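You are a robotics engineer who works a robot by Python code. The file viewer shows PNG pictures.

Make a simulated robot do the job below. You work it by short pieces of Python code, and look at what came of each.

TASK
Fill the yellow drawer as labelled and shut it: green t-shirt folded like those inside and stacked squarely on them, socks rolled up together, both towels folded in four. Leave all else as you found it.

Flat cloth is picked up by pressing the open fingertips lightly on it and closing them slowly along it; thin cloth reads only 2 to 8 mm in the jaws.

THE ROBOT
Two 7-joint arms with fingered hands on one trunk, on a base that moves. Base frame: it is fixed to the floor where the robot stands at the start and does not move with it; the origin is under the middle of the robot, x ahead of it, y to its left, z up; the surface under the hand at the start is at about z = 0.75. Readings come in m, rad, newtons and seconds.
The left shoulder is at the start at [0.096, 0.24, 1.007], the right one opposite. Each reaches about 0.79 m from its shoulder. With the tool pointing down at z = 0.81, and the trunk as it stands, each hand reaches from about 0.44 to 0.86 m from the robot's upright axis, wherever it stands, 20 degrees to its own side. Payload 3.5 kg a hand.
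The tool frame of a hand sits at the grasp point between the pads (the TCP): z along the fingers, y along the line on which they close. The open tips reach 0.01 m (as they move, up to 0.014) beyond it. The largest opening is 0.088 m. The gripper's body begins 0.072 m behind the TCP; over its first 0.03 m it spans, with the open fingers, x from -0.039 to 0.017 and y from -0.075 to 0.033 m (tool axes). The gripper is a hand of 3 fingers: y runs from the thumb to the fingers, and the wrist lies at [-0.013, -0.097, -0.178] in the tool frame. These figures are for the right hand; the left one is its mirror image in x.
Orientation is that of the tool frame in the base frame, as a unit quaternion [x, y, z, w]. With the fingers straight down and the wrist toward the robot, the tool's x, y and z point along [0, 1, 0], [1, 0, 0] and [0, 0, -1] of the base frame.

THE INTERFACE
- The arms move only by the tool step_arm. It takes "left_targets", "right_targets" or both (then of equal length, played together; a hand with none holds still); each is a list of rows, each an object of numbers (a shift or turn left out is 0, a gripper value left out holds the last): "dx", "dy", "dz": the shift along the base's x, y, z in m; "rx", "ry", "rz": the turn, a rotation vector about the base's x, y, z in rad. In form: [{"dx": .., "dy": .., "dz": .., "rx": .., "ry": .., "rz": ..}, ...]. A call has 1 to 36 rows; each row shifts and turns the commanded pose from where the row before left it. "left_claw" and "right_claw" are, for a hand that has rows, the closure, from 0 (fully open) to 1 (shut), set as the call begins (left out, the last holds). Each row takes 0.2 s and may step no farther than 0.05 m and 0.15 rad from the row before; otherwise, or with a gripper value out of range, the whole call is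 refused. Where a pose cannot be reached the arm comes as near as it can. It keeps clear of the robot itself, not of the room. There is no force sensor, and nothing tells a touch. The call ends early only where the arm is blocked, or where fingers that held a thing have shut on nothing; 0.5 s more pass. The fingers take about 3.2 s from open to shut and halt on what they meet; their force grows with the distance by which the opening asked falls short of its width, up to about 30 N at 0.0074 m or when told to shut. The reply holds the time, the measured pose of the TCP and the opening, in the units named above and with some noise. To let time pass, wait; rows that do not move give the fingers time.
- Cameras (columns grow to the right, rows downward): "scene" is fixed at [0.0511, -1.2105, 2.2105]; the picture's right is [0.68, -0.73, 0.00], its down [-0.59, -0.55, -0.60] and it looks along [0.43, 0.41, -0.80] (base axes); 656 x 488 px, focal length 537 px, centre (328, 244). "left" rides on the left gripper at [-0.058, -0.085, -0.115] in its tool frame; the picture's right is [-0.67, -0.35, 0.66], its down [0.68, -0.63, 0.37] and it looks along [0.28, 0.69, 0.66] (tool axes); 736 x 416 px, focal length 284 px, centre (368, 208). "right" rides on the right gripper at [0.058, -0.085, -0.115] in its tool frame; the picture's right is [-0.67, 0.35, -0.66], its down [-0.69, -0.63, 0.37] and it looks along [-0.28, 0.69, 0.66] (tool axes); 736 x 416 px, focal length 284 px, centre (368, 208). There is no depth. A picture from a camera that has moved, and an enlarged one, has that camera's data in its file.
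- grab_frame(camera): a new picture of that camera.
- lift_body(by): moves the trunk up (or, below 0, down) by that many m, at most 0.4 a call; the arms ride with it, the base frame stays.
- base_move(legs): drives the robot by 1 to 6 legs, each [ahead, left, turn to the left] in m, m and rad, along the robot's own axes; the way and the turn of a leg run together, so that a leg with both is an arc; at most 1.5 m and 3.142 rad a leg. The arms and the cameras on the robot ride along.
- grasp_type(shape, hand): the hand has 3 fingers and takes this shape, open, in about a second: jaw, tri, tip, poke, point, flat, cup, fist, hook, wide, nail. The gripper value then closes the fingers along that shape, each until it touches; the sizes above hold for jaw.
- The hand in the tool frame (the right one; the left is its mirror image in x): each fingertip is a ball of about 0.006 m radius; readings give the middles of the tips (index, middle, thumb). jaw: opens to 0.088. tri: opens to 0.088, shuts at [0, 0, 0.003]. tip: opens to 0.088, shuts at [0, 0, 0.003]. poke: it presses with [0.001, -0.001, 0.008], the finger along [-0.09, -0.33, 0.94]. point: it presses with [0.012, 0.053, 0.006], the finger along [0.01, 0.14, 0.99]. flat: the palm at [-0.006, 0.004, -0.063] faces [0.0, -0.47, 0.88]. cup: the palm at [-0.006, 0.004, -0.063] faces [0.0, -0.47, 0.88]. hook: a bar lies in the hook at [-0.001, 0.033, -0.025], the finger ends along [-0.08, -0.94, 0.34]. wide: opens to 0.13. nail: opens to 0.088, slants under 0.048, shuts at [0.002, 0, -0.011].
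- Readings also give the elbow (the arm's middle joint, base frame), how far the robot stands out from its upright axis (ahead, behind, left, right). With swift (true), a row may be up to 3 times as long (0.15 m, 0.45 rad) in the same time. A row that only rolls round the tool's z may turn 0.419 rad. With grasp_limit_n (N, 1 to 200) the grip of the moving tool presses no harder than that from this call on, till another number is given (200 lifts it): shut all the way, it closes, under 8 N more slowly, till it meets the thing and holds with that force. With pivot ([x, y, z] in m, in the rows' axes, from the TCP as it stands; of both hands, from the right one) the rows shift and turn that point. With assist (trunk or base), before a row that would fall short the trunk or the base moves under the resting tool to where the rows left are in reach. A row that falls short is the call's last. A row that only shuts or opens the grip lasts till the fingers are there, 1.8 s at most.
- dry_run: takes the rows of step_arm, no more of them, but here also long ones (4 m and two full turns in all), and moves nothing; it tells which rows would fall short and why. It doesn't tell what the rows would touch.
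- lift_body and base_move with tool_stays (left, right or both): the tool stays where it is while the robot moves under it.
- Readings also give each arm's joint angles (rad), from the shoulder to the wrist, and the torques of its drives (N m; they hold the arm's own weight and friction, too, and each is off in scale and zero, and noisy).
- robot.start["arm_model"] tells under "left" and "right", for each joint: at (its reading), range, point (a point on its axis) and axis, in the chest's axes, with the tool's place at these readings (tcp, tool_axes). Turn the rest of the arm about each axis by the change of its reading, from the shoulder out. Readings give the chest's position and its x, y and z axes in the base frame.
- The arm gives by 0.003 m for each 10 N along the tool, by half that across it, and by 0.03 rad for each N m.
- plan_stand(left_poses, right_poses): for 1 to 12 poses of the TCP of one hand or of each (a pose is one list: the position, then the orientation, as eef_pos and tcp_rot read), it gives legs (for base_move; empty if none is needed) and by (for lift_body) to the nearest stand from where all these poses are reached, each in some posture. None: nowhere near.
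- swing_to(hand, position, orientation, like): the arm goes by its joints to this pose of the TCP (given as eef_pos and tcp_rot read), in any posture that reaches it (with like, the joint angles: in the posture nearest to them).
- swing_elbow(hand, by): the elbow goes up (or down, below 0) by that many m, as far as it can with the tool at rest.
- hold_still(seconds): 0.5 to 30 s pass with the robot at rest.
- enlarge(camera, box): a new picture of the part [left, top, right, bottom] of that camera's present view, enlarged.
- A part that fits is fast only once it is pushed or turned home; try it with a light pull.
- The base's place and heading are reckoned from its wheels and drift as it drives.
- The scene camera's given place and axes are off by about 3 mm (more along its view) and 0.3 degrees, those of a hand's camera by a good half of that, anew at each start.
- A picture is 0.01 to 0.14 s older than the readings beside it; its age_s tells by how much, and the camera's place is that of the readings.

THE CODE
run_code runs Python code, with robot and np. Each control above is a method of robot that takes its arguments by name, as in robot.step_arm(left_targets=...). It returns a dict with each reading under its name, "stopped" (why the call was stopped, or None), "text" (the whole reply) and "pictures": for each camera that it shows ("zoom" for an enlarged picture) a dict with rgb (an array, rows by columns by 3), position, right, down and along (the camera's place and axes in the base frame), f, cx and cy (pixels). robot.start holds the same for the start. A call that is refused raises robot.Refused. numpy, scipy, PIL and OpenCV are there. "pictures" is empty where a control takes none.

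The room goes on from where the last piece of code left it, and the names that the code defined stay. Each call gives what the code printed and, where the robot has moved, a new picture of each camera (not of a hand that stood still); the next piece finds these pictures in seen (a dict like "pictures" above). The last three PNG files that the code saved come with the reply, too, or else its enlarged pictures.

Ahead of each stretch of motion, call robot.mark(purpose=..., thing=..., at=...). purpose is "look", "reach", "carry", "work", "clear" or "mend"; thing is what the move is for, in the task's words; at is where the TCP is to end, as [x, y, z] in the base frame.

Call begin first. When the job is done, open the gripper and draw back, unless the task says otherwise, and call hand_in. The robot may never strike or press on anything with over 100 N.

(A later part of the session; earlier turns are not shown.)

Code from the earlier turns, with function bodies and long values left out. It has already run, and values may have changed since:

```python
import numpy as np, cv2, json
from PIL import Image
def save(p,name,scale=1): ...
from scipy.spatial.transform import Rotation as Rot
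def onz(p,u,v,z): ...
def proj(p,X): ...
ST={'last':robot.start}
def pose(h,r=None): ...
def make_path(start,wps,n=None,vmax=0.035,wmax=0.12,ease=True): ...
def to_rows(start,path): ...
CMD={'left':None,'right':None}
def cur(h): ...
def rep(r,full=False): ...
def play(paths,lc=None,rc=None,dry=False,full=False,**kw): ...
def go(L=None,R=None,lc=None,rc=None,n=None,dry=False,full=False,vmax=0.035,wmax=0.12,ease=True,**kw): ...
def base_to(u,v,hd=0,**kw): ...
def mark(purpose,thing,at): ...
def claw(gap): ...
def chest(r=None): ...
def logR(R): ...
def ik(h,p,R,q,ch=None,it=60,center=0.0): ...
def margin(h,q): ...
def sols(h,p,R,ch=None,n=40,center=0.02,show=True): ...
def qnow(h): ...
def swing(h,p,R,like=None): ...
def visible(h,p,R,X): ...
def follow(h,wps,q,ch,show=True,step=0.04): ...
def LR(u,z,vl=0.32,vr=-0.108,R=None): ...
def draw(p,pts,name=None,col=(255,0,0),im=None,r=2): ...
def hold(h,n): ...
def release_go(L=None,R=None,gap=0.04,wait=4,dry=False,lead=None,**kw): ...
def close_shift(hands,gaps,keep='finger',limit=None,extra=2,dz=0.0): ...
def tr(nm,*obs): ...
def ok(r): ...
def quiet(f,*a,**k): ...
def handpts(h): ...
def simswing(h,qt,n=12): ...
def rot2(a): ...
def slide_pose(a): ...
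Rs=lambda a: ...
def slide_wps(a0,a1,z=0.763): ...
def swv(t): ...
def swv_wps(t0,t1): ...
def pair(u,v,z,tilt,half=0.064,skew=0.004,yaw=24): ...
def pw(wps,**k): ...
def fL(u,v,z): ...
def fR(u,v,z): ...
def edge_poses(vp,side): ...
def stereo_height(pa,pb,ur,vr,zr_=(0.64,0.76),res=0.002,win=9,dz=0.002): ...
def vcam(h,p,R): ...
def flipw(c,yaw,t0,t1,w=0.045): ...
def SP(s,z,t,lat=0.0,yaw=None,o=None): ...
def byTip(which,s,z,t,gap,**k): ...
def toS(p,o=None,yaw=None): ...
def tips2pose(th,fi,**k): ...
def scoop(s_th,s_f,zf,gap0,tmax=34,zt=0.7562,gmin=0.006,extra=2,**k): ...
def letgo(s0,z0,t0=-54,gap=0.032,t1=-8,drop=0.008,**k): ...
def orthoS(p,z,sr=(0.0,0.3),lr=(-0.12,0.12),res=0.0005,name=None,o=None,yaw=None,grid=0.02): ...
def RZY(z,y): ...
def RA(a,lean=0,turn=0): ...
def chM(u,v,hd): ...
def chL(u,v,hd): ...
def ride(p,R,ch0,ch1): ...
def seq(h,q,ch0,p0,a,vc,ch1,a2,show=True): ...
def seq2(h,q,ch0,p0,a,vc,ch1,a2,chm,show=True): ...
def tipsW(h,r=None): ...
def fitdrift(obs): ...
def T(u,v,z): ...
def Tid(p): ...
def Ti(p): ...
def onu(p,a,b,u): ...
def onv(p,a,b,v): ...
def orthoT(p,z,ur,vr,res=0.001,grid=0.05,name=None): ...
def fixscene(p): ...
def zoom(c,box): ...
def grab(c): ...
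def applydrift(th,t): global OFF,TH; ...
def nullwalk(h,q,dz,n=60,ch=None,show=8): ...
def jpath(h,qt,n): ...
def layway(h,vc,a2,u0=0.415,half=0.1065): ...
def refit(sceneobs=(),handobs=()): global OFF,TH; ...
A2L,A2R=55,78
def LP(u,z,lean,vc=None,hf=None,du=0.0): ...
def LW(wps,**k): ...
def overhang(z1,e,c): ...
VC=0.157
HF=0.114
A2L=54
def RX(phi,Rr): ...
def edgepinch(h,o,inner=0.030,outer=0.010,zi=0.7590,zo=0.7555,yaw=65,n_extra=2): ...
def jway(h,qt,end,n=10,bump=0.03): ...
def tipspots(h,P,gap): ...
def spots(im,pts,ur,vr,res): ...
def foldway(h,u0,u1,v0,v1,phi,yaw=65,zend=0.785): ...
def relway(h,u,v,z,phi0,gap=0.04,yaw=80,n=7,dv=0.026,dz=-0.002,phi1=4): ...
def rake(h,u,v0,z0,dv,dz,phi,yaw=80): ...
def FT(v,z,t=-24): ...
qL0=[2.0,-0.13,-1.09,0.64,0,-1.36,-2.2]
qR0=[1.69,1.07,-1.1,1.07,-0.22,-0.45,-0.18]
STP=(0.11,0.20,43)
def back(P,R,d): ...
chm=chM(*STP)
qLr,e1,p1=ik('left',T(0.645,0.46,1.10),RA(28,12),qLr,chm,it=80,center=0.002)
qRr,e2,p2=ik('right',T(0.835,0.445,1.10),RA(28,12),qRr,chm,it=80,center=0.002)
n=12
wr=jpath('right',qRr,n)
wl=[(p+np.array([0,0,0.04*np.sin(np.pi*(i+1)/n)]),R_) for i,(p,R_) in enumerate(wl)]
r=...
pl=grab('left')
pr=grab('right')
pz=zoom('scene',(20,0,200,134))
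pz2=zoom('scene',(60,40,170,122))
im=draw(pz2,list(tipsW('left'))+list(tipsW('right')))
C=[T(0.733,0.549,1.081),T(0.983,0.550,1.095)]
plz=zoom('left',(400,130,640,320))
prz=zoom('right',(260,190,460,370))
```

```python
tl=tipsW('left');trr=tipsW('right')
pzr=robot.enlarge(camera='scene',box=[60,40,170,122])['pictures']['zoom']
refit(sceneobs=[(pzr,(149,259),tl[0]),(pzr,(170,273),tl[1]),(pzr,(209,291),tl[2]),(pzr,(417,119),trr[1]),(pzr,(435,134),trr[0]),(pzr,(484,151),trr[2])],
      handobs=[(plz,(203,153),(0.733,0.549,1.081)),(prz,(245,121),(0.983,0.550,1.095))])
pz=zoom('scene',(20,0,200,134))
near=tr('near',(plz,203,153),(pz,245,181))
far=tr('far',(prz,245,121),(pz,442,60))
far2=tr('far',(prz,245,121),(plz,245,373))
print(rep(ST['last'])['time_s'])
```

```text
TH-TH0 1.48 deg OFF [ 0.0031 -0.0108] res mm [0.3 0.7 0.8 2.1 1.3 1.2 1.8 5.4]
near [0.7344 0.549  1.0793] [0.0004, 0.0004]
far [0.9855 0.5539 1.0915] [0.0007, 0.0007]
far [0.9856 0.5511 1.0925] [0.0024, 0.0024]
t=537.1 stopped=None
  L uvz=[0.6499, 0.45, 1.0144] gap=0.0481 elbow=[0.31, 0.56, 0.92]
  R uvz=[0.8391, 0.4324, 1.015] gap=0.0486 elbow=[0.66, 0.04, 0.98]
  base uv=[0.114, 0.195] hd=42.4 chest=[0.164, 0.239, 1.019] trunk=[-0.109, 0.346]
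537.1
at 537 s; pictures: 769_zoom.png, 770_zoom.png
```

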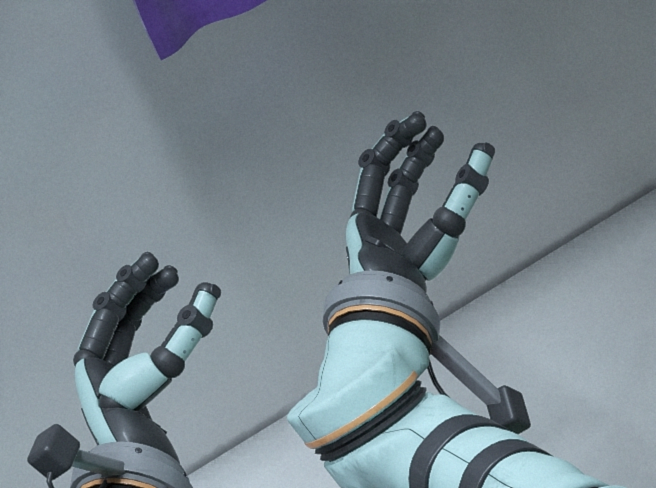

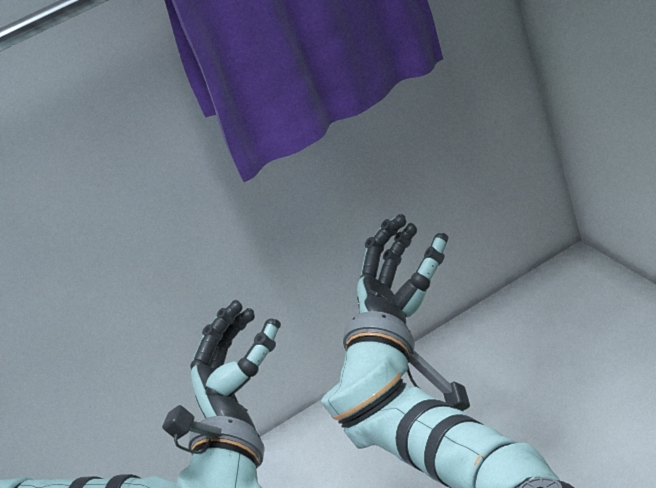

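```python
for xy in [(245,181),(258,172),(280,160),(300,152),(322,137),(330,124),(350,117),(375,103),(390,92),(402,80),(420,75),(435,67),(442,60)]:
    a=Ti(onz(pz,*xy,1.085));z=1.079+(a[0]-0.734)/0.25*0.013;print(np.round(Ti(onz(pz,*xy,z)),3),end=' ')
print()
ch=chest()
for a in(38,44,50,56):
  for lean in(12,22):
    ql,el,pl_=ik('left',T(0.754,0.548,1.098),RA(a,lean),qL0,ch,it=80,center=0.004)
    qr,er,pr_=ik('right',T(0.965,0.548,1.110),RA(a,lean),qR0,ch,it=80,center=0.004)
    print(a,lean,'L e%.3f'%el,np.round(ql,2),'elb',np.round(pl_[3],2),'| R e%.3f'%er,np.round(qr,2),'elb',np.round(pr_[3],2))
```

```text
[0.735 0.549 1.079] [0.752 0.551 1.08 ] [0.777 0.549 1.081] [0.797 0.544 1.082] [0.826 0.546 1.084] [0.844 0.558 1.085] [0.864 0.551 1.086] [0.895 0.549 1.087] [0.916 0.552 1.089] [0.937 0.559 1.09 ] [0.954 0.551 1.091] [0.972 0.549 1.092] [0.984 0.553 1.092] 
38 12 L e0.000 [ 1.92 -0.05 -1.21  0.71 -0.07 -1.49 -1.98] elb [0.35 0.51 1.01] | R e0.000 [ 1.56  0.81 -0.76  0.85 -1.03 -0.3   0.15] elb [0.65 0.2  0.99]
38 22 L e0.000 [ 1.95 -0.07 -1.14  0.71  0.07 -1.53 -1.96] elb [0.35 0.5  1.01] | R e0.000 [ 1.66  0.93 -1.02  0.92 -0.53 -0.27 -0.23] elb [0.66 0.18 1.02]
44 12 L e0.000 [ 1.95 -0.16 -1.24  0.46 -0.14 -1.45 -1.81] elb [0.35 0.48 1.  ] | R e0.000 [ 1.57  0.8  -0.79  0.78 -1.55 -0.34  0.64] elb [0.65 0.21 0.99]
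44 22 L e0.000 [ 1.99 -0.18 -1.18  0.47  0.02 -1.49 -1.8 ] elb [0.35 0.47 1.02] | R e0.000 [ 1.54  0.83 -0.67  0.86 -1.16 -0.09 -0.04] elb [0.65 0.2  0.98]
50 12 L e0.013 [ 2.01 -0.2  -1.46  0.36  0.05 -1.52 -1.62] elb [0.35 0.46 1.01] | R e0.000 [ 1.62  0.79 -0.96  0.66 -1.74 -0.51  0.98] elb [0.65 0.22 1.  ]
50 22 L e0.013 [ 2.06 -0.22 -1.42  0.36  0.21 -1.54 -1.62] elb [0.35 0.45 1.02] | R e0.000 [ 1.64  0.89 -1.02  0.78 -1.74 -0.31  0.86] elb [0.66 0.19 1.01]
56 12 L e0.030 [ 2.   -0.16 -1.48  0.46  0.08 -1.66 -1.5 ] elb [0.35 0.47 1.01] | R e0.000 [ 1.67  0.74 -1.1   0.46 -1.84 -0.7   1.25] elb [0.64 0.24 1.  ]
56 22 L e0.027 [ 2.07 -0.33 -1.49  0.17  0.23 -1.51 -1.51] elb [0.35 0.42 1.01] | R e0.000 [ 1.69  0.87 -1.19  0.66 -1.87 -0.5   1.16] elb [0.65 0.2  1.02]
at 537 s; pictures: none, as the robot has not moved
```

```python
aL,aR=41,49
PL0=((0.727,0.545,1.045),RA(aL,12));PR0=((0.937,0.546,1.056),RA(aR,12))
cl=pose('left');cr=pose('right')
o=follow('left',[(tuple(Ti(cl[0])),cl[1]),((0.70,0.50,1.025),RA(35,12)),PL0,((0.754,0.549,1.098),RA(aL,12))],qnow('left'),ch)
o=follow('right',[(tuple(Ti(cr[0])),cr[1]),((0.895,0.50,1.03),RA(40,12)),PR0,((0.965,0.549,1.110),RA(aR,12))],qnow('right'),ch)
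L=[(T(0.70,0.50,1.025),RA(35,12)),(T(*PL0[0]),PL0[1])];R=[(T(0.895,0.50,1.03),RA(40,12)),(T(*PR0[0]),PR0[1])]
r=go(L=L,R=R,dry=True)
if ok(r):
    mark('reach','purple towel',T(*PL0[0]))
    go(L=L,R=R,vmax=0.028,full=True)
    pz=zoom('scene',(50,10,170,100));save(pz,'a.png')
```

```text
l [0.65 0.45 1.01] e=0.000 m=0.46 [ 1.6   0.06 -1.22  1.5   0.09 -2.09 -2.09] elb [0.32 0.56 0.92] wr [0.5  0.34 0.94]
l [0.7  0.5  1.02] e=0.000 m=0.44 [ 1.72  0.04 -1.27  1.16  0.01 -1.87 -1.94] elb [0.33 0.55 0.95] wr [0.56 0.38 0.94]
l [0.73 0.55 1.04] e=0.000 m=0.40 [ 1.8   0.   -1.3   0.87 -0.05 -1.69 -1.81] elb [0.34 0.53 0.97] wr [0.6  0.42 0.94]
l [0.75 0.55 1.1 ] e=0.000 m=0.32 [ 1.96 -0.08 -1.3   0.61 -0.02 -1.5  -1.86] elb [0.35 0.5  1.01] wr [0.63 0.43 0.99]
r [0.84 0.43 1.01] e=0.000 m=0.60 [ 1.16  1.28 -0.86  1.91 -0.2  -1.04  0.03] elb [0.66 0.04 0.97] wr [0.68 0.32 0.96]
r [0.89 0.5  1.03] e=0.000 m=0.75 [ 1.3   1.05 -0.91  1.42 -0.72 -0.72  0.15] elb [0.66 0.11 0.95] wr [0.75 0.38 0.95]
r [0.94 0.55 1.06] e=0.000 m=0.87 [ 1.48  0.85 -0.98  0.91 -1.38 -0.6   0.67] elb [0.65 0.19 0.96] wr [0.81 0.43 0.95]
r [0.96 0.55 1.11] e=0.000 m=0.64 [ 1.65  0.82 -1.09  0.68 -1.55 -0.54  0.93] elb [0.65 0.21 1.  ] wr [0.84 0.43 1.01]
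dry 6 rows: every row is in reach
left fingertips at the last pose, as now bent (base frame): [[0.683, 0.623, 1.042], [0.693, 0.62, 1.031], [0.69, 0.562, 1.05]]
right fingertips at the last pose, as now bent (base frame): [[0.899, 0.639, 1.046], [0.888, 0.64, 1.055], [0.899, 0.578, 1.062]]
t=538.9 stopped=None
  L uvz=[0.7284, 0.5465, 1.0431] gap=0.0481 elbow=[0.34, 0.53, 0.97] err=[1.4, 1.5, -1.9] 0.2deg
    q=[1.78, -0.005, -1.255, 0.883, -0.105, -1.689, -1.838] tau=[15.13, 3.19, 4.44, 1.46, -0.51, -0.42, -0.1]
  R uvz=[0.9397, 0.5476, 1.0531] gap=0.0486 elbow=[0.65, 0.18, 0.97] err=[2.7, 1.6, -2.9] 0.2deg
    q=[1.506, 0.874, -1.058, 0.929, -1.302, -0.649, 0.675] tau=[16.57, 5.38, 4.71, 1.37, -0.17, -0.43, -0.02]
  base uv=[0.114, 0.195] hd=42.4 chest=[0.165, 0.24, 1.019] trunk=[-0.109, 0.346]
  >> left joints allow a turn about the tool's z of: [0.175, -3.316]
  >> right joints allow a turn about the tool's z of: [0.0, 0.0]
at 539 s; pictures: scene, right, left, a.png
```

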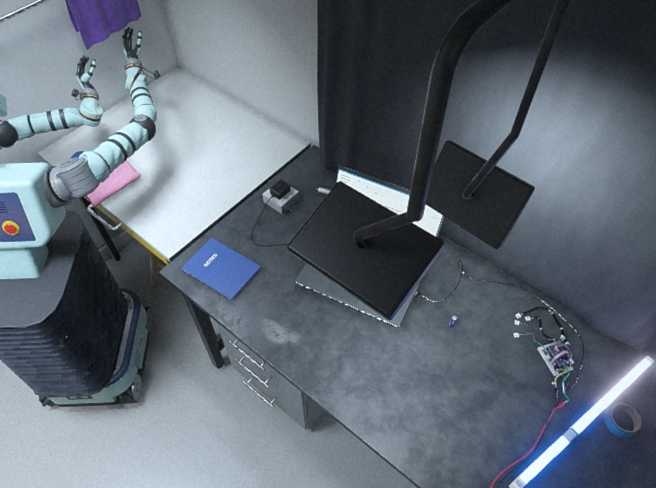

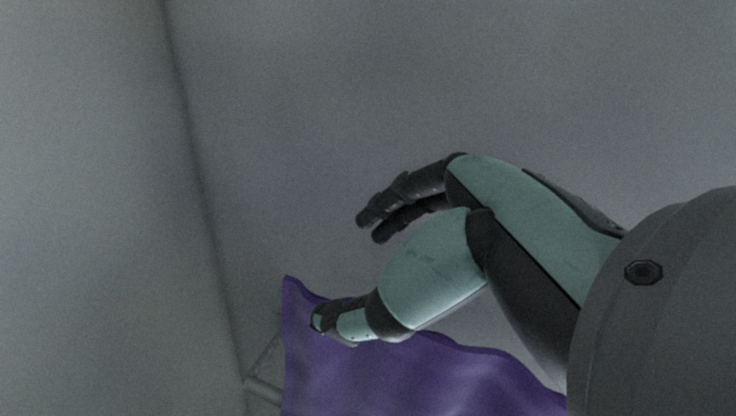

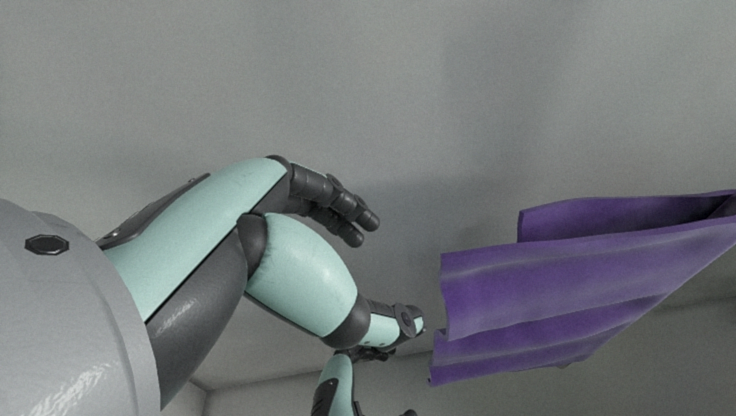

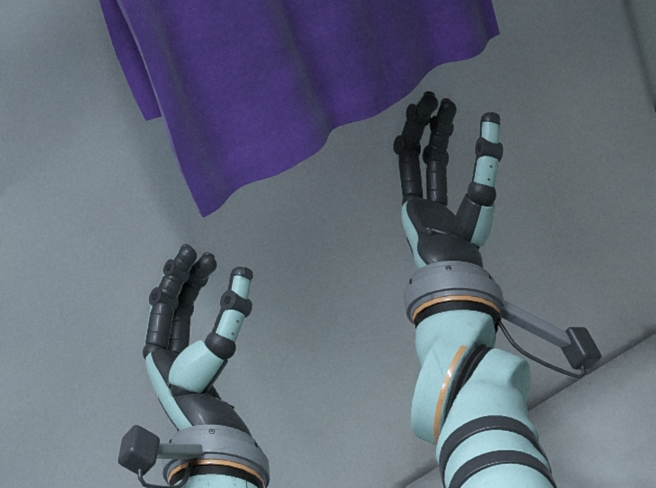

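```python
pl2=grab('left');pr2=grab('right')
near=tr('near',(plz,203,153),(pl2,441,254),(pz,203,216))
far=tr('far',(prz,245,121),(pr2,284,276),(pz,499,34))
GL=(T(near[0]+0.020,0.549,near[2]+0.019),RA(aL,12));GR=(T(far[0]-0.020,0.550,far[2]+0.018),RA(aR,12))
r=go(L=[GL],R=[GR],dry=True,vmax=0.02)
```

```text
near [0.734  0.5489 1.0788] [0.0006, 0.001, 0.0004]
far [0.9869 0.5545 1.0918] [0.0002, 0.0005, 0.0005]
dry 4 rows: left hand would fall short: row 4 (row 4: the arm would meet the robot's body; short by 0.012 m and 0.0 rad; the last pose is in reach with the trunk moved by -0.05 m; with assist the robot looks for a place from which the rows are in reach)
left fingertips at the last pose, as now bent (base frame): [[0.709, 0.629, 1.094], [0.719, 0.626, 1.084], [0.716, 0.568, 1.103]]
right fingertips at the last pose, as now bent (base frame): [[0.928, 0.646, 1.1], [0.918, 0.647, 1.109], [0.929, 0.585, 1.115]]
at 539 s; pictures: scene
```

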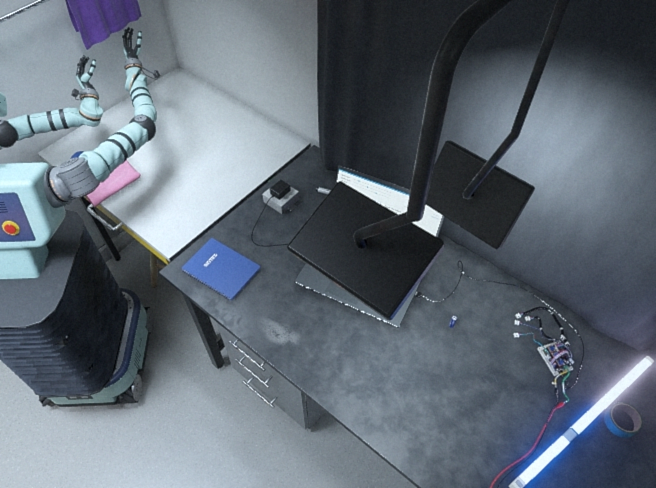

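```python
for a,lean,turn in[(38,12,0),(35,12,0),(32,12,0),(41,12,-8),(41,4,0),(38,6,-5),(44,8,-12)]:
    r=robot.dry_run(left_targets=to_rows(cur('left'),make_path(cur('left'),[(GL[0],RA(a,lean,turn))],vmax=0.02)))
    print(a,lean,turn,r['text'].split('\n')[0][:150])
```

```text
38 12 0 every row is in reach
35 12 0 every row is in reach
32 12 0 every row is in reach
41 12 -8 every row is in reach
41 4 0 left hand would fall short: row 4 (row 4: the arm would meet the robot's body; short by 0.009 m and 0.017 rad; the last pose is in reach with the trun
38 6 -5 every row is in reach
44 8 -12 every row is in reach
at 539 s; pictures: scene
```

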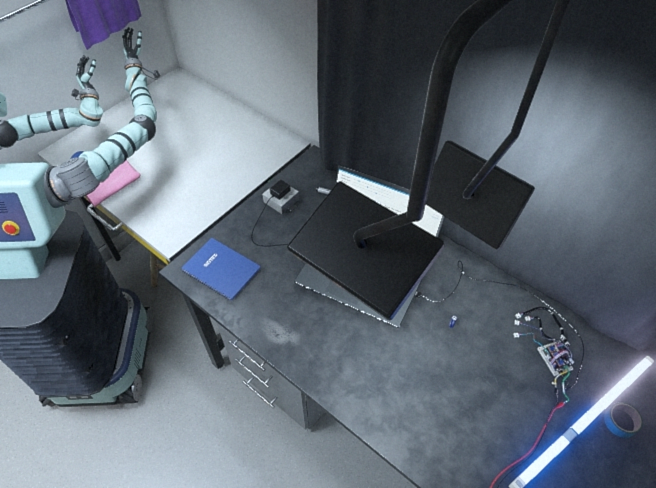

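```python
GL=(GL[0],RA(41,12,-8))
mark('reach','purple towel',GL[0])
go(L=[GL],R=[GR],vmax=0.02)
pz=zoom('scene',(50,10,170,100));save(pz,'a.png')
print(Ti(tipsW('left')),Ti(tipsW('right')))
```

```text
t=540.9 stopped=None
  L uvz=[0.7556, 0.5501, 1.0949] gap=0.0481 elbow=[0.34, 0.54, 1.01] err=[1.6, 1.1, -2.9] 0.2deg
  R uvz=[0.9685, 0.5513, 1.1078] gap=0.0486 elbow=[0.65, 0.21, 1.01] err=[1.6, 1.3, -2.0] 0.2deg
  base uv=[0.114, 0.195] hd=42.4 chest=[0.165, 0.24, 1.019] trunk=[-0.109, 0.346]
  >> left joints allow a turn about the tool's z of: [0.175, -2.793]
  >> right joints allow a turn about the tool's z of: [0.0, 0.0]
[[0.75894035 0.58148288 1.09428639]
 [0.76795589 0.57717346 1.08348042]
 [0.75287701 0.51967919 1.10300415]] [[0.97423475 0.58120003 1.10014531]
 [0.96371763 0.58304672 1.10935618]
 [0.9694666  0.52069194 1.11560128]]
at 541 s; pictures: scene, right, left, a.png
```

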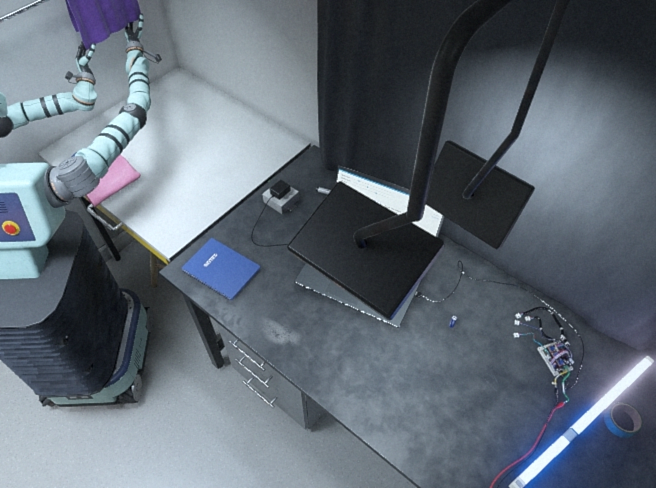

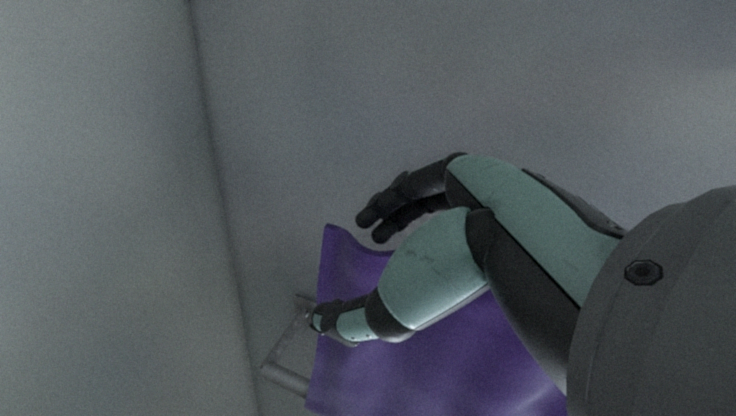

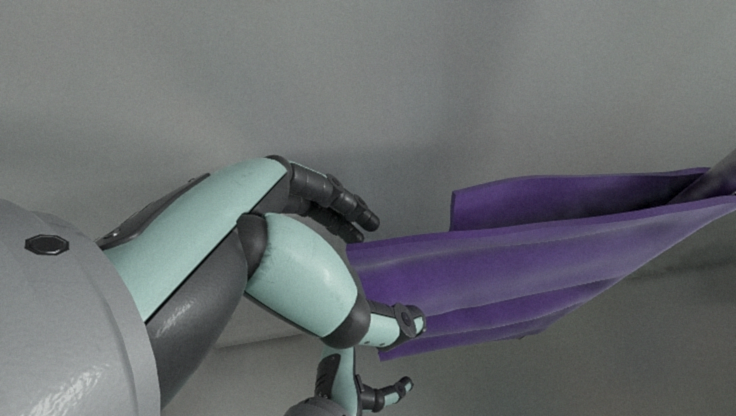

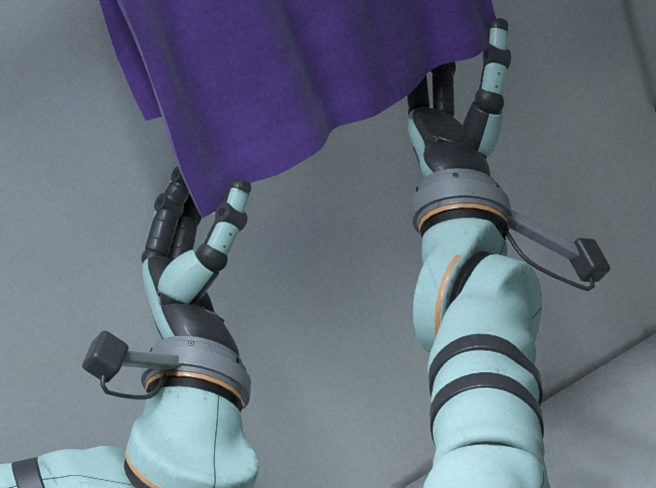

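```python
paths={h:[(cur(h)[0]+np.array([0,0,0.001*min(i+1,3)]),cur(h)[1]) for i in range(10)] for h in('left','right')}
r=play(paths,lc=1,rc=1,full=True,grasp_limit_n=12)
pz=zoom('scene',(50,10,170,100));save(pz,'a.png')
```

```text
t=545.3 stopped=None
  L uvz=[0.7551, 0.5503, 1.0981] gap=0.0000 elbow=[0.34, 0.54, 1.01] err=[1.1, 1.3, -2.7] 0.2deg
    q=[1.909, 0.045, -1.274, 0.84, -0.091, -1.435, -1.89] tau=[15.57, 4.07, 4.37, 0.62, -0.57, -0.32, -0.04]
  R uvz=[0.9681, 0.5515, 1.1099] gap=0.0000 elbow=[0.65, 0.21, 1.01] err=[1.2, 1.5, -2.9] 0.2deg
    q=[1.674, 0.838, -1.152, 0.696, -1.471, -0.559, 0.916] tau=[16.86, 5.26, 4.54, 0.99, -0.06, -0.44, -0.08]
  base uv=[0.114, 0.195] hd=42.4 chest=[0.165, 0.24, 1.019] trunk=[-0.109, 0.346]
  >> left joints allow a turn about the tool's z of: [0.175, -2.793]
  >> right joints allow a turn about the tool's z of: [0.0, 0.0]
at 545 s; pictures: scene, right, left, a.png
```

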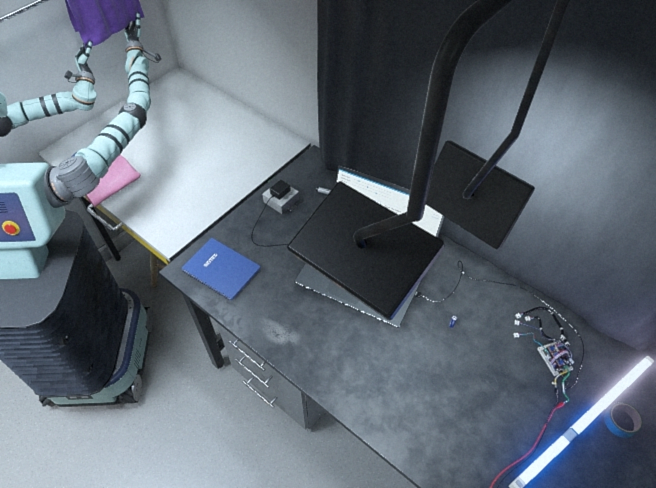

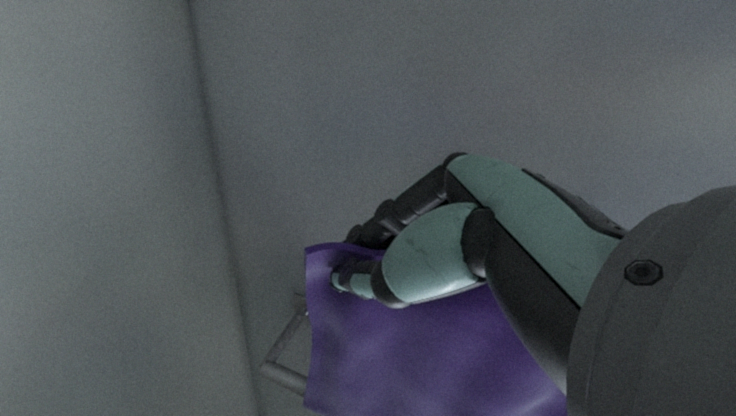

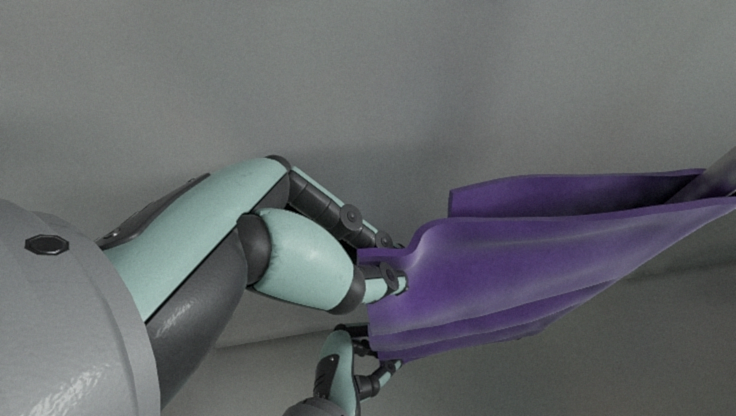

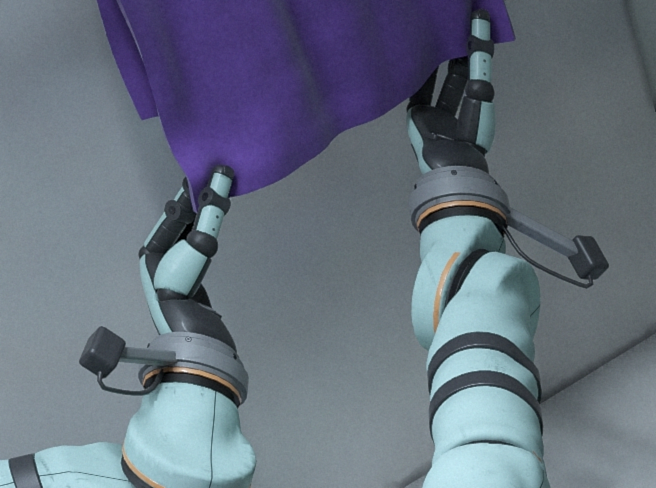

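```python
ch=chest()
for (lp,la),(rp,ra) in [(((0.70,0.49,1.20),(38,35,-10)),((0.905,0.44,1.21),(50,35,-10))),(((0.68,0.48,1.21),(42,35,-12)),((0.885,0.43,1.215),(55,35,-12)))]:
    cl=pose('left');cr=pose('right')
    o1=follow('left',[(tuple(Ti(cl[0])),cl[1]),(lp,RA(*la))],qnow('left'),ch)
    o2=follow('right',[(tuple(Ti(cr[0])),cr[1]),(rp,RA(*ra))],qnow('right'),ch)
    r=go(L=[(T(*lp),RA(*la))],R=[(T(*rp),RA(*ra))],dry=True,vmax=0.025)
```

```text
l [0.76 0.55 1.1 ] e=0.000 m=0.44 [ 1.91  0.04 -1.28  0.81 -0.09 -1.42 -1.88] elb [0.34 0.54 1.01] wr [0.61 0.45 0.99]
l [0.7  0.49 1.2 ] e=0.000 m=0.46 [ 2.    0.06 -0.84  1.22  0.41 -1.82 -2.11] elb [0.34 0.54 1.05] wr [0.54 0.37 1.16]
r [0.97 0.55 1.11] e=0.000 m=0.61 [ 1.68  0.81 -1.17  0.64 -1.51 -0.57  0.97] elb [0.65 0.22 1.01] wr [0.84 0.43 1.01]
r [0.91 0.44 1.21] e=0.000 m=0.84 [ 2.12  1.46 -1.6   1.55  0.22 -0.48 -0.68] elb [0.64 0.05 1.13] wr [0.76 0.31 1.16]
dry 8 rows: every row is in reach
left fingertips at the last pose, as now bent (base frame): [[0.661, 0.539, 1.205], [0.671, 0.531, 1.194], [0.664, 0.528, 1.206]]
right fingertips at the last pose, as now bent (base frame): [[0.879, 0.501, 1.206], [0.868, 0.507, 1.214], [0.874, 0.494, 1.214]]
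l [0.76 0.55 1.1 ] e=0.000 m=0.44 [ 1.91  0.04 -1.28  0.81 -0.09 -1.42 -1.88] elb [0.34 0.54 1.01] wr [0.61 0.45 0.99]
l [0.68 0.48 1.21] e=0.000 m=0.45 [ 1.97  0.05 -0.81  1.31  0.38 -1.91 -2.06] elb [0.34 0.54 1.04] wr [0.53 0.36 1.16]
r [0.97 0.55 1.11] e=0.000 m=0.61 [ 1.68  0.81 -1.17  0.64 -1.51 -0.57  0.97] elb [0.65 0.22 1.01] wr [0.84 0.43 1.01]
r [0.88 0.43 1.22] e=0.000 m=0.86 [ 2.06  1.52 -1.52  1.65  0.17 -0.51 -0.71] elb [0.64 0.03 1.13] wr [0.74 0.3  1.16]
dry 9 rows: every row is in reach
left fingertips at the last pose, as now bent (base frame): [[0.641, 0.528, 1.215], [0.652, 0.52, 1.205], [0.644, 0.517, 1.216]]
right fingertips at the last pose, as now bent (base frame): [[0.86, 0.49, 1.211], [0.849, 0.495, 1.219], [0.855, 0.482, 1.219]]
at 545 s; pictures: scene
```

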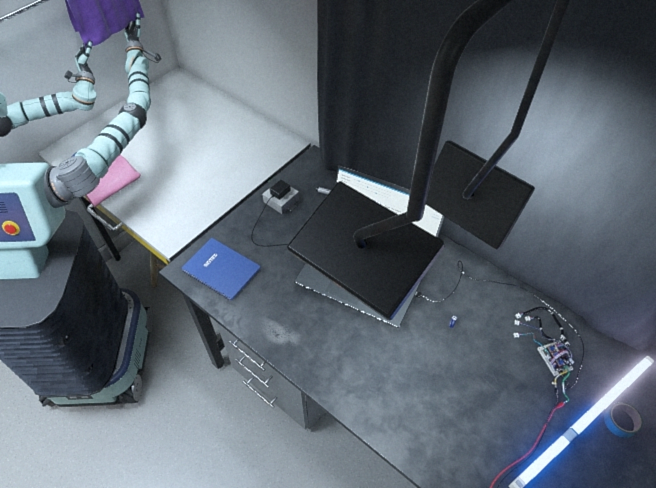

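```python
mark('carry','purple towel',T(0.47,0.045,1.12))
go(L=[(T(0.68,0.48,1.21),RA(42,35,-12))],R=[(T(0.885,0.43,1.215),RA(55,35,-12))],vmax=0.025,full=True)
print(VC,HF,A2L,A2R)
VC=0.045
lay=[(0.46,1.14,40),(0.47,1.10,50),(0.58,1.01,85),(0.692,0.94,112),(0.645,0.921,118),(0.57,0.847,122),(0.499,0.779,125)]
for st in[(-0.02,0.05,0),(0.0,0.11,0),(0.03,0.11,0)]:
    print(st);c=chM(*st)
    W=LW(lay)
    follow('left',[(tuple(Ti(p)),R_) for p,R_ in W['L']],[1.1,0.55,-1.0,1.7,-0.5,-1.65,-1.85],c)
    follow('right',[(tuple(Ti(p)),R_) for p,R_ in W['R']],qnow('right'),c)
```

```text
t=548.3 stopped=None
  L uvz=[0.681, 0.4817, 1.2073] gap=0.0000 elbow=[0.34, 0.54, 1.04] err=[1.0, 1.7, -2.7] 0.2deg
    q=[1.957, 0.037, -0.794, 1.311, 0.351, -1.909, -2.075] tau=[13.6, 3.98, 5.0, 1.66, -0.59, -0.16, -0.04]
  R uvz=[0.8863, 0.431, 1.2135] gap=0.0000 elbow=[0.64, 0.03, 1.13] err=[1.3, 1.0, -1.5] 0.4deg
    q=[2.093, 1.529, -1.562, 1.655, 0.131, -0.51, -0.654] tau=[10.8, 0.92, 6.37, -1.09, -0.35, -0.21, -0.13]
  base uv=[0.114, 0.195] hd=42.4 chest=[0.164, 0.239, 1.02] trunk=[-0.109, 0.346]
  >> left joints allow a turn about the tool's z of: [2.269, -2.967]
  >> right joints allow a turn about the tool's z of: [0.349, -4.189]
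0.157 0.114 54 78
(-0.02, 0.05, 0)
l [0.46 0.16 1.14] e=0.007 m=0.03 [ 0.5   0.39 -0.17  2.48  0.57 -1.13 -2.97] elb [0.18 0.38 0.86] wr [0.29 0.25 1.09]
l [0.47 0.16 1.1 ] e=0.000 m=0.03 [ 0.52  0.58 -0.27  2.48  0.57 -1.19 -2.69] elb [0.18 0.43 0.88] wr [0.29 0.25 1.08]
l [0.58 0.16 1.01] e=0.000 m=0.11 [ 0.86  0.76 -0.43  2.    1.15 -1.36 -2.45] elb [0.26 0.45 0.96] wr [0.42 0.25 1.09]
l [0.69 0.16 0.94] e=0.000 m=0.28 [ 1.24  0.58 -0.57  1.11  1.63 -1.47 -2.72] elb [0.33 0.37 1.03] wr [0.59 0.25 1.09]
l [0.64 0.16 0.92] e=0.000 m=0.38 [ 1.15  0.65 -0.59  1.32  1.71 -1.57 -2.54] elb [0.32 0.4  1.01] wr [0.56 0.25 1.08]
l [0.57 0.16 0.85] e=0.000 m=0.51 [ 0.92  0.71 -0.63  1.6   1.63 -1.5  -2.42] elb [0.27 0.43 0.96] wr [0.49 0.25 1.01]
l [0.5  0.16 0.78] e=0.000 m=0.60 [ 0.72  0.74 -0.68  1.78  1.5  -1.41 -2.38] elb [0.22 0.45 0.93] wr [0.43 0.25 0.95]
r [ 0.46 -0.07  1.14] e=0.000 m=0.15 [ 1.2   0.67 -1.1   2.36  0.36 -2.49 -0.78] elb [ 0.32 -0.3   1.01] wr [ 0.28 -0.02  1.07]
r [ 0.47 -0.07  1.1 ] e=0.000 m=0.16 [ 1.09  0.62 -1.02  2.35  0.42 -2.45 -0.86] elb [ 0.31 -0.29  0.98] wr [ 0.28 -0.02  1.06]
r [ 0.58 -0.07  1.01] e=0.000 m=0.22 [ 1.14  0.57 -0.8   1.93  0.93 -2.2  -1.12] elb [ 0.32 -0.28  0.99] wr [ 0.4  -0.02  1.09]
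r [ 0.69 -0.07  0.94] e=0.000 m=0.74 [ 1.41  0.4  -0.8   1.07  1.18 -1.84 -1.63] elb [ 0.35 -0.2   1.05] wr [ 0.57 -0.02  1.09]
r [ 0.64 -0.07  0.92] e=0.000 m=0.80 [ 1.33  0.45 -0.79  1.27  1.35 -2.06 -1.45] elb [ 0.35 -0.23  1.03] wr [ 0.54 -0.02  1.09]
r [ 0.57 -0.07  0.85] e=0.000 m=0.74 [ 1.15  0.51 -0.89  1.55  1.4  -2.12 -1.23] elb [ 0.32 -0.26  0.98] wr [ 0.48 -0.02  1.02]
r [ 0.5  -0.07  0.78] e=0.000 m=0.74 [ 1.    0.55 -1.02  1.72  1.35 -2.1  -1.09] elb [ 0.29 -0.28  0.95] wr [ 0.41 -0.02  0.96]
(0.0, 0.11, 0)
l [0.46 0.16 1.14] e=0.035 m=0.03 [ 0.5   0.1  -0.33  2.48  0.38 -1.24 -2.97] elb [0.19 0.35 0.84] wr [0.29 0.25 1.08]
l [0.47 0.16 1.1 ] e=0.022 m=0.03 [ 0.49  0.16 -0.35  2.48  0.45 -1.39 -2.91] elb [0.19 0.37 0.84] wr [0.29 0.25 1.08]
l [0.58 0.16 1.01] e=0.000 m=0.09 [ 0.82  0.41 -0.35  2.03  1.03 -1.65 -2.41] elb [0.28 0.43 0.91] wr [0.42 0.25 1.09]
l [0.69 0.16 0.94] e=0.000 m=0.43 [ 1.18  0.38 -0.4   1.2   1.42 -1.63 -2.58] elb [0.35 0.39 0.99] wr [0.59 0.25 1.09]
l [0.64 0.16 0.92] e=0.000 m=0.53 [ 1.1   0.44 -0.44  1.39  1.53 -1.75 -2.38] elb [0.34 0.41 0.97] wr [0.56 0.25 1.08]
l [0.57 0.16 0.85] e=0.000 m=0.67 [ 0.87  0.49 -0.53  1.65  1.48 -1.7  -2.27] elb [0.29 0.44 0.92] wr [0.49 0.25 1.01]
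l [0.5  0.16 0.78] e=0.000 m=0.70 [ 0.67  0.52 -0.62  1.81  1.36 -1.6  -2.24] elb [0.24 0.46 0.89] wr [0.43 0.25 0.95]
r [ 0.46 -0.07  1.14] e=0.012 m=0.03 [ 0.25 -0.37 -0.29  2.48 -0.43 -0.9  -2.77] elb [ 0.1  -0.01  0.84] wr [ 0.28 -0.02  1.07]
r [ 0.47 -0.07  1.1 ] e=0.002 m=0.03 [ 0.24 -0.37 -0.3   2.48 -0.37 -1.11 -2.69] elb [ 0.1  -0.01  0.84] wr [ 0.28 -0.02  1.06]
r [ 0.58 -0.07  1.01] e=0.000 m=0.08 [ 0.7  -0.1  -0.09  2.08  0.21 -1.99 -2.21] elb [ 0.23 -0.07  0.86] wr [ 0.4  -0.02  1.09]
r [ 0.69 -0.07  0.94] e=0.000 m=0.32 [ 1.11  0.03  0.08  1.3   0.5  -2.11 -2.09] elb [ 0.33 -0.08  0.95] wr [ 0.57 -0.02  1.09]
r [ 0.64 -0.07  0.92] e=0.000 m=0.35 [ 1.02 -0.05  0.12  1.47  0.59 -2.37 -2.01] elb [ 0.31 -0.07  0.93] wr [ 0.54 -0.02  1.09]
r [ 0.57 -0.07  0.85] e=0.000 m=0.31 [ 0.72 -0.09 -0.01  1.72  0.64 -2.45 -1.93] elb [ 0.24 -0.08  0.87] wr [ 0.48 -0.02  1.02]
r [ 0.5  -0.07  0.78] e=0.000 m=0.32 [ 0.45 -0.03 -0.19  1.87  0.67 -2.41 -1.85] elb [ 0.17 -0.1   0.83] wr [ 0.41 -0.02  0.96]
(0.03, 0.11, 0)
l [0.46 0.16 1.14] e=0.031 m=0.03 [ 0.49  0.18 -0.42  2.48  0.23 -1.14 -2.97] elb [0.22 0.38 0.84] wr [0.32 0.24 1.07]
l [0.47 0.16 1.1 ] e=0.029 m=0.03 [ 0.42  0.11 -0.4   2.48  0.36 -1.3  -2.97] elb [0.19 0.36 0.83] wr [0.31 0.24 1.06]
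l [0.58 0.16 1.01] e=0.009 m=0.03 [ 0.73  0.27 -0.27  2.15  1.01 -1.83 -2.44] elb [0.29 0.39 0.88] wr [0.42 0.25 1.09]
l [0.69 0.16 0.94] e=0.000 m=0.52 [ 1.07  0.32 -0.28  1.38  1.37 -1.8  -2.48] elb [0.36 0.38 0.96] wr [0.59 0.25 1.09]
l [0.64 0.16 0.92] e=0.000 m=0.63 [ 1.    0.38 -0.34  1.55  1.5  -1.91 -2.28] elb [0.35 0.4  0.94] wr [0.56 0.25 1.08]
l [0.57 0.16 0.85] e=0.000 m=0.73 [ 0.76  0.42 -0.44  1.78  1.45 -1.84 -2.2 ] elb [0.3  0.43 0.9 ] wr [0.49 0.25 1.01]
l [0.5  0.16 0.78] e=0.000 m=0.59 [ 0.55  0.45 -0.55  1.93  1.32 -1.73 -2.2 ] elb [0.24 0.45 0.86] wr [0.43 0.25 0.95]
r [ 0.46 -0.07  1.14] e=0.029 m=0.03 [ 2.63  0.25 -2.54  2.48  1.76 -2.53  1.19] elb [ 0.31 -0.02  1.34] wr [0.3  0.   1.06]
r [ 0.47 -0.07  1.1 ] e=0.028 m=0.03 [ 2.61  0.24 -2.54  2.48  1.55 -2.24  0.97] elb [ 0.32 -0.02  1.34] wr [0.3  0.   1.05]
r [ 0.58 -0.07  1.01] e=0.016 m=0.03 [ 2.27  0.89 -2.22  2.23  1.1  -1.47 -0.37] elb [ 0.35 -0.22  1.29] wr [ 0.4  -0.02  1.09]
r [ 0.69 -0.07  0.94] e=0.000 m=0.41 [ 2.    0.78 -2.    1.49  1.68 -1.12 -1.41] elb [ 0.39 -0.2   1.22] wr [ 0.57 -0.02  1.09]
r [ 0.64 -0.07  0.92] e=0.000 m=0.59 [ 1.98  0.84 -1.96  1.65  1.72 -1.21 -1.34] elb [ 0.39 -0.22  1.22] wr [ 0.54 -0.02  1.09]
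r [ 0.57 -0.07  0.85] e=0.000 m=0.60 [ 1.84  0.86 -1.96  1.87  1.54 -1.25 -1.08] elb [ 0.39 -0.24  1.19] wr [ 0.48 -0.02  1.02]
r [ 0.5  -0.07  0.78] e=0.000 m=0.50 [ 1.67  0.83 -1.97  2.01  1.36 -1.32 -0.85] elb [ 0.39 -0.24  1.14] wr [ 0.41 -0.02  0.96]
at 548 s; pictures: scene, right, left
```

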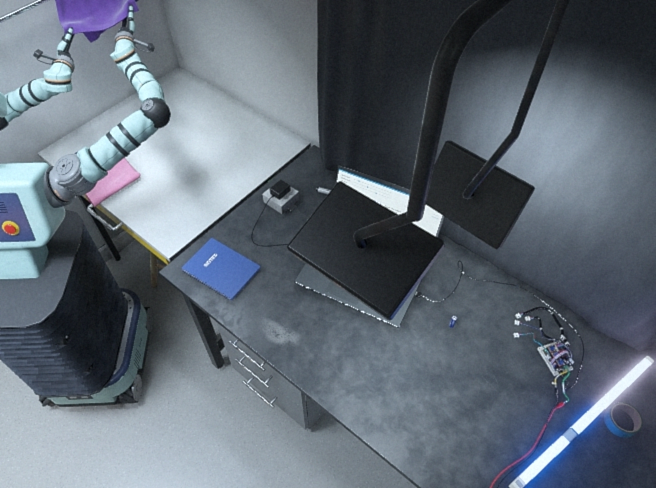

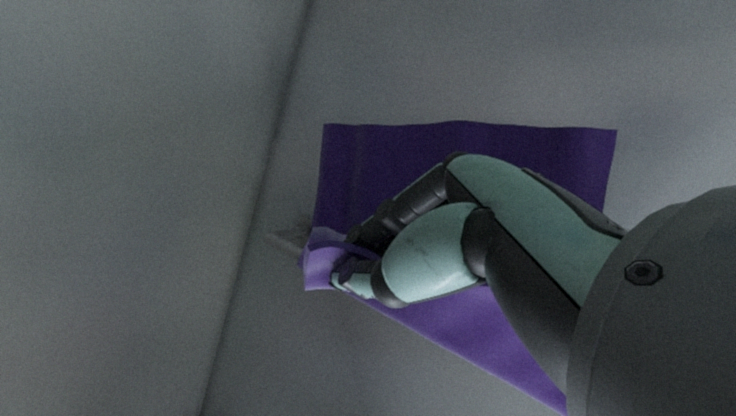

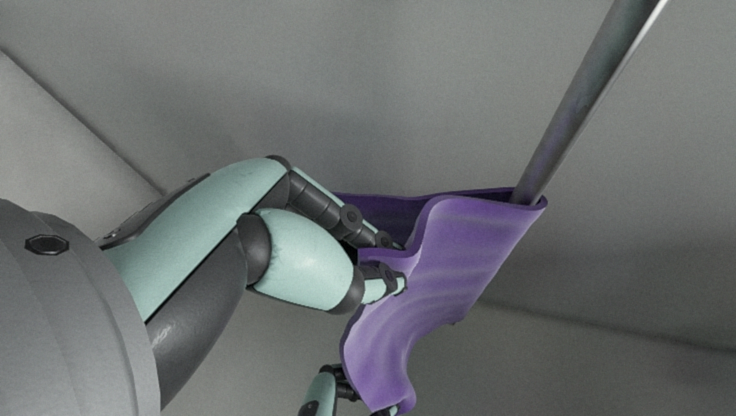

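```python
mark('carry','purple towel',T(0.47,0.045,1.12))
r=base_to(-0.03,0.03,0)
pz=zoom('scene',(90,60,330,240));save(pz,'a.png')
```

```text
t=551.0 stopped=None
  L uvz=[0.5741, -0.1527, 1.2077] gap=0.0000 elbow=[0.36, 0.12, 1.04]
  R uvz=[0.689, -0.3306, 1.2142] gap=0.0000 elbow=[0.23, -0.45, 1.13]
  base uv=[-0.036, 0.027] hd=-0.7 chest=[0.032, 0.024, 1.02] trunk=[-0.11, 0.345]
at 552 s; pictures: scene, right, left, a.png
```

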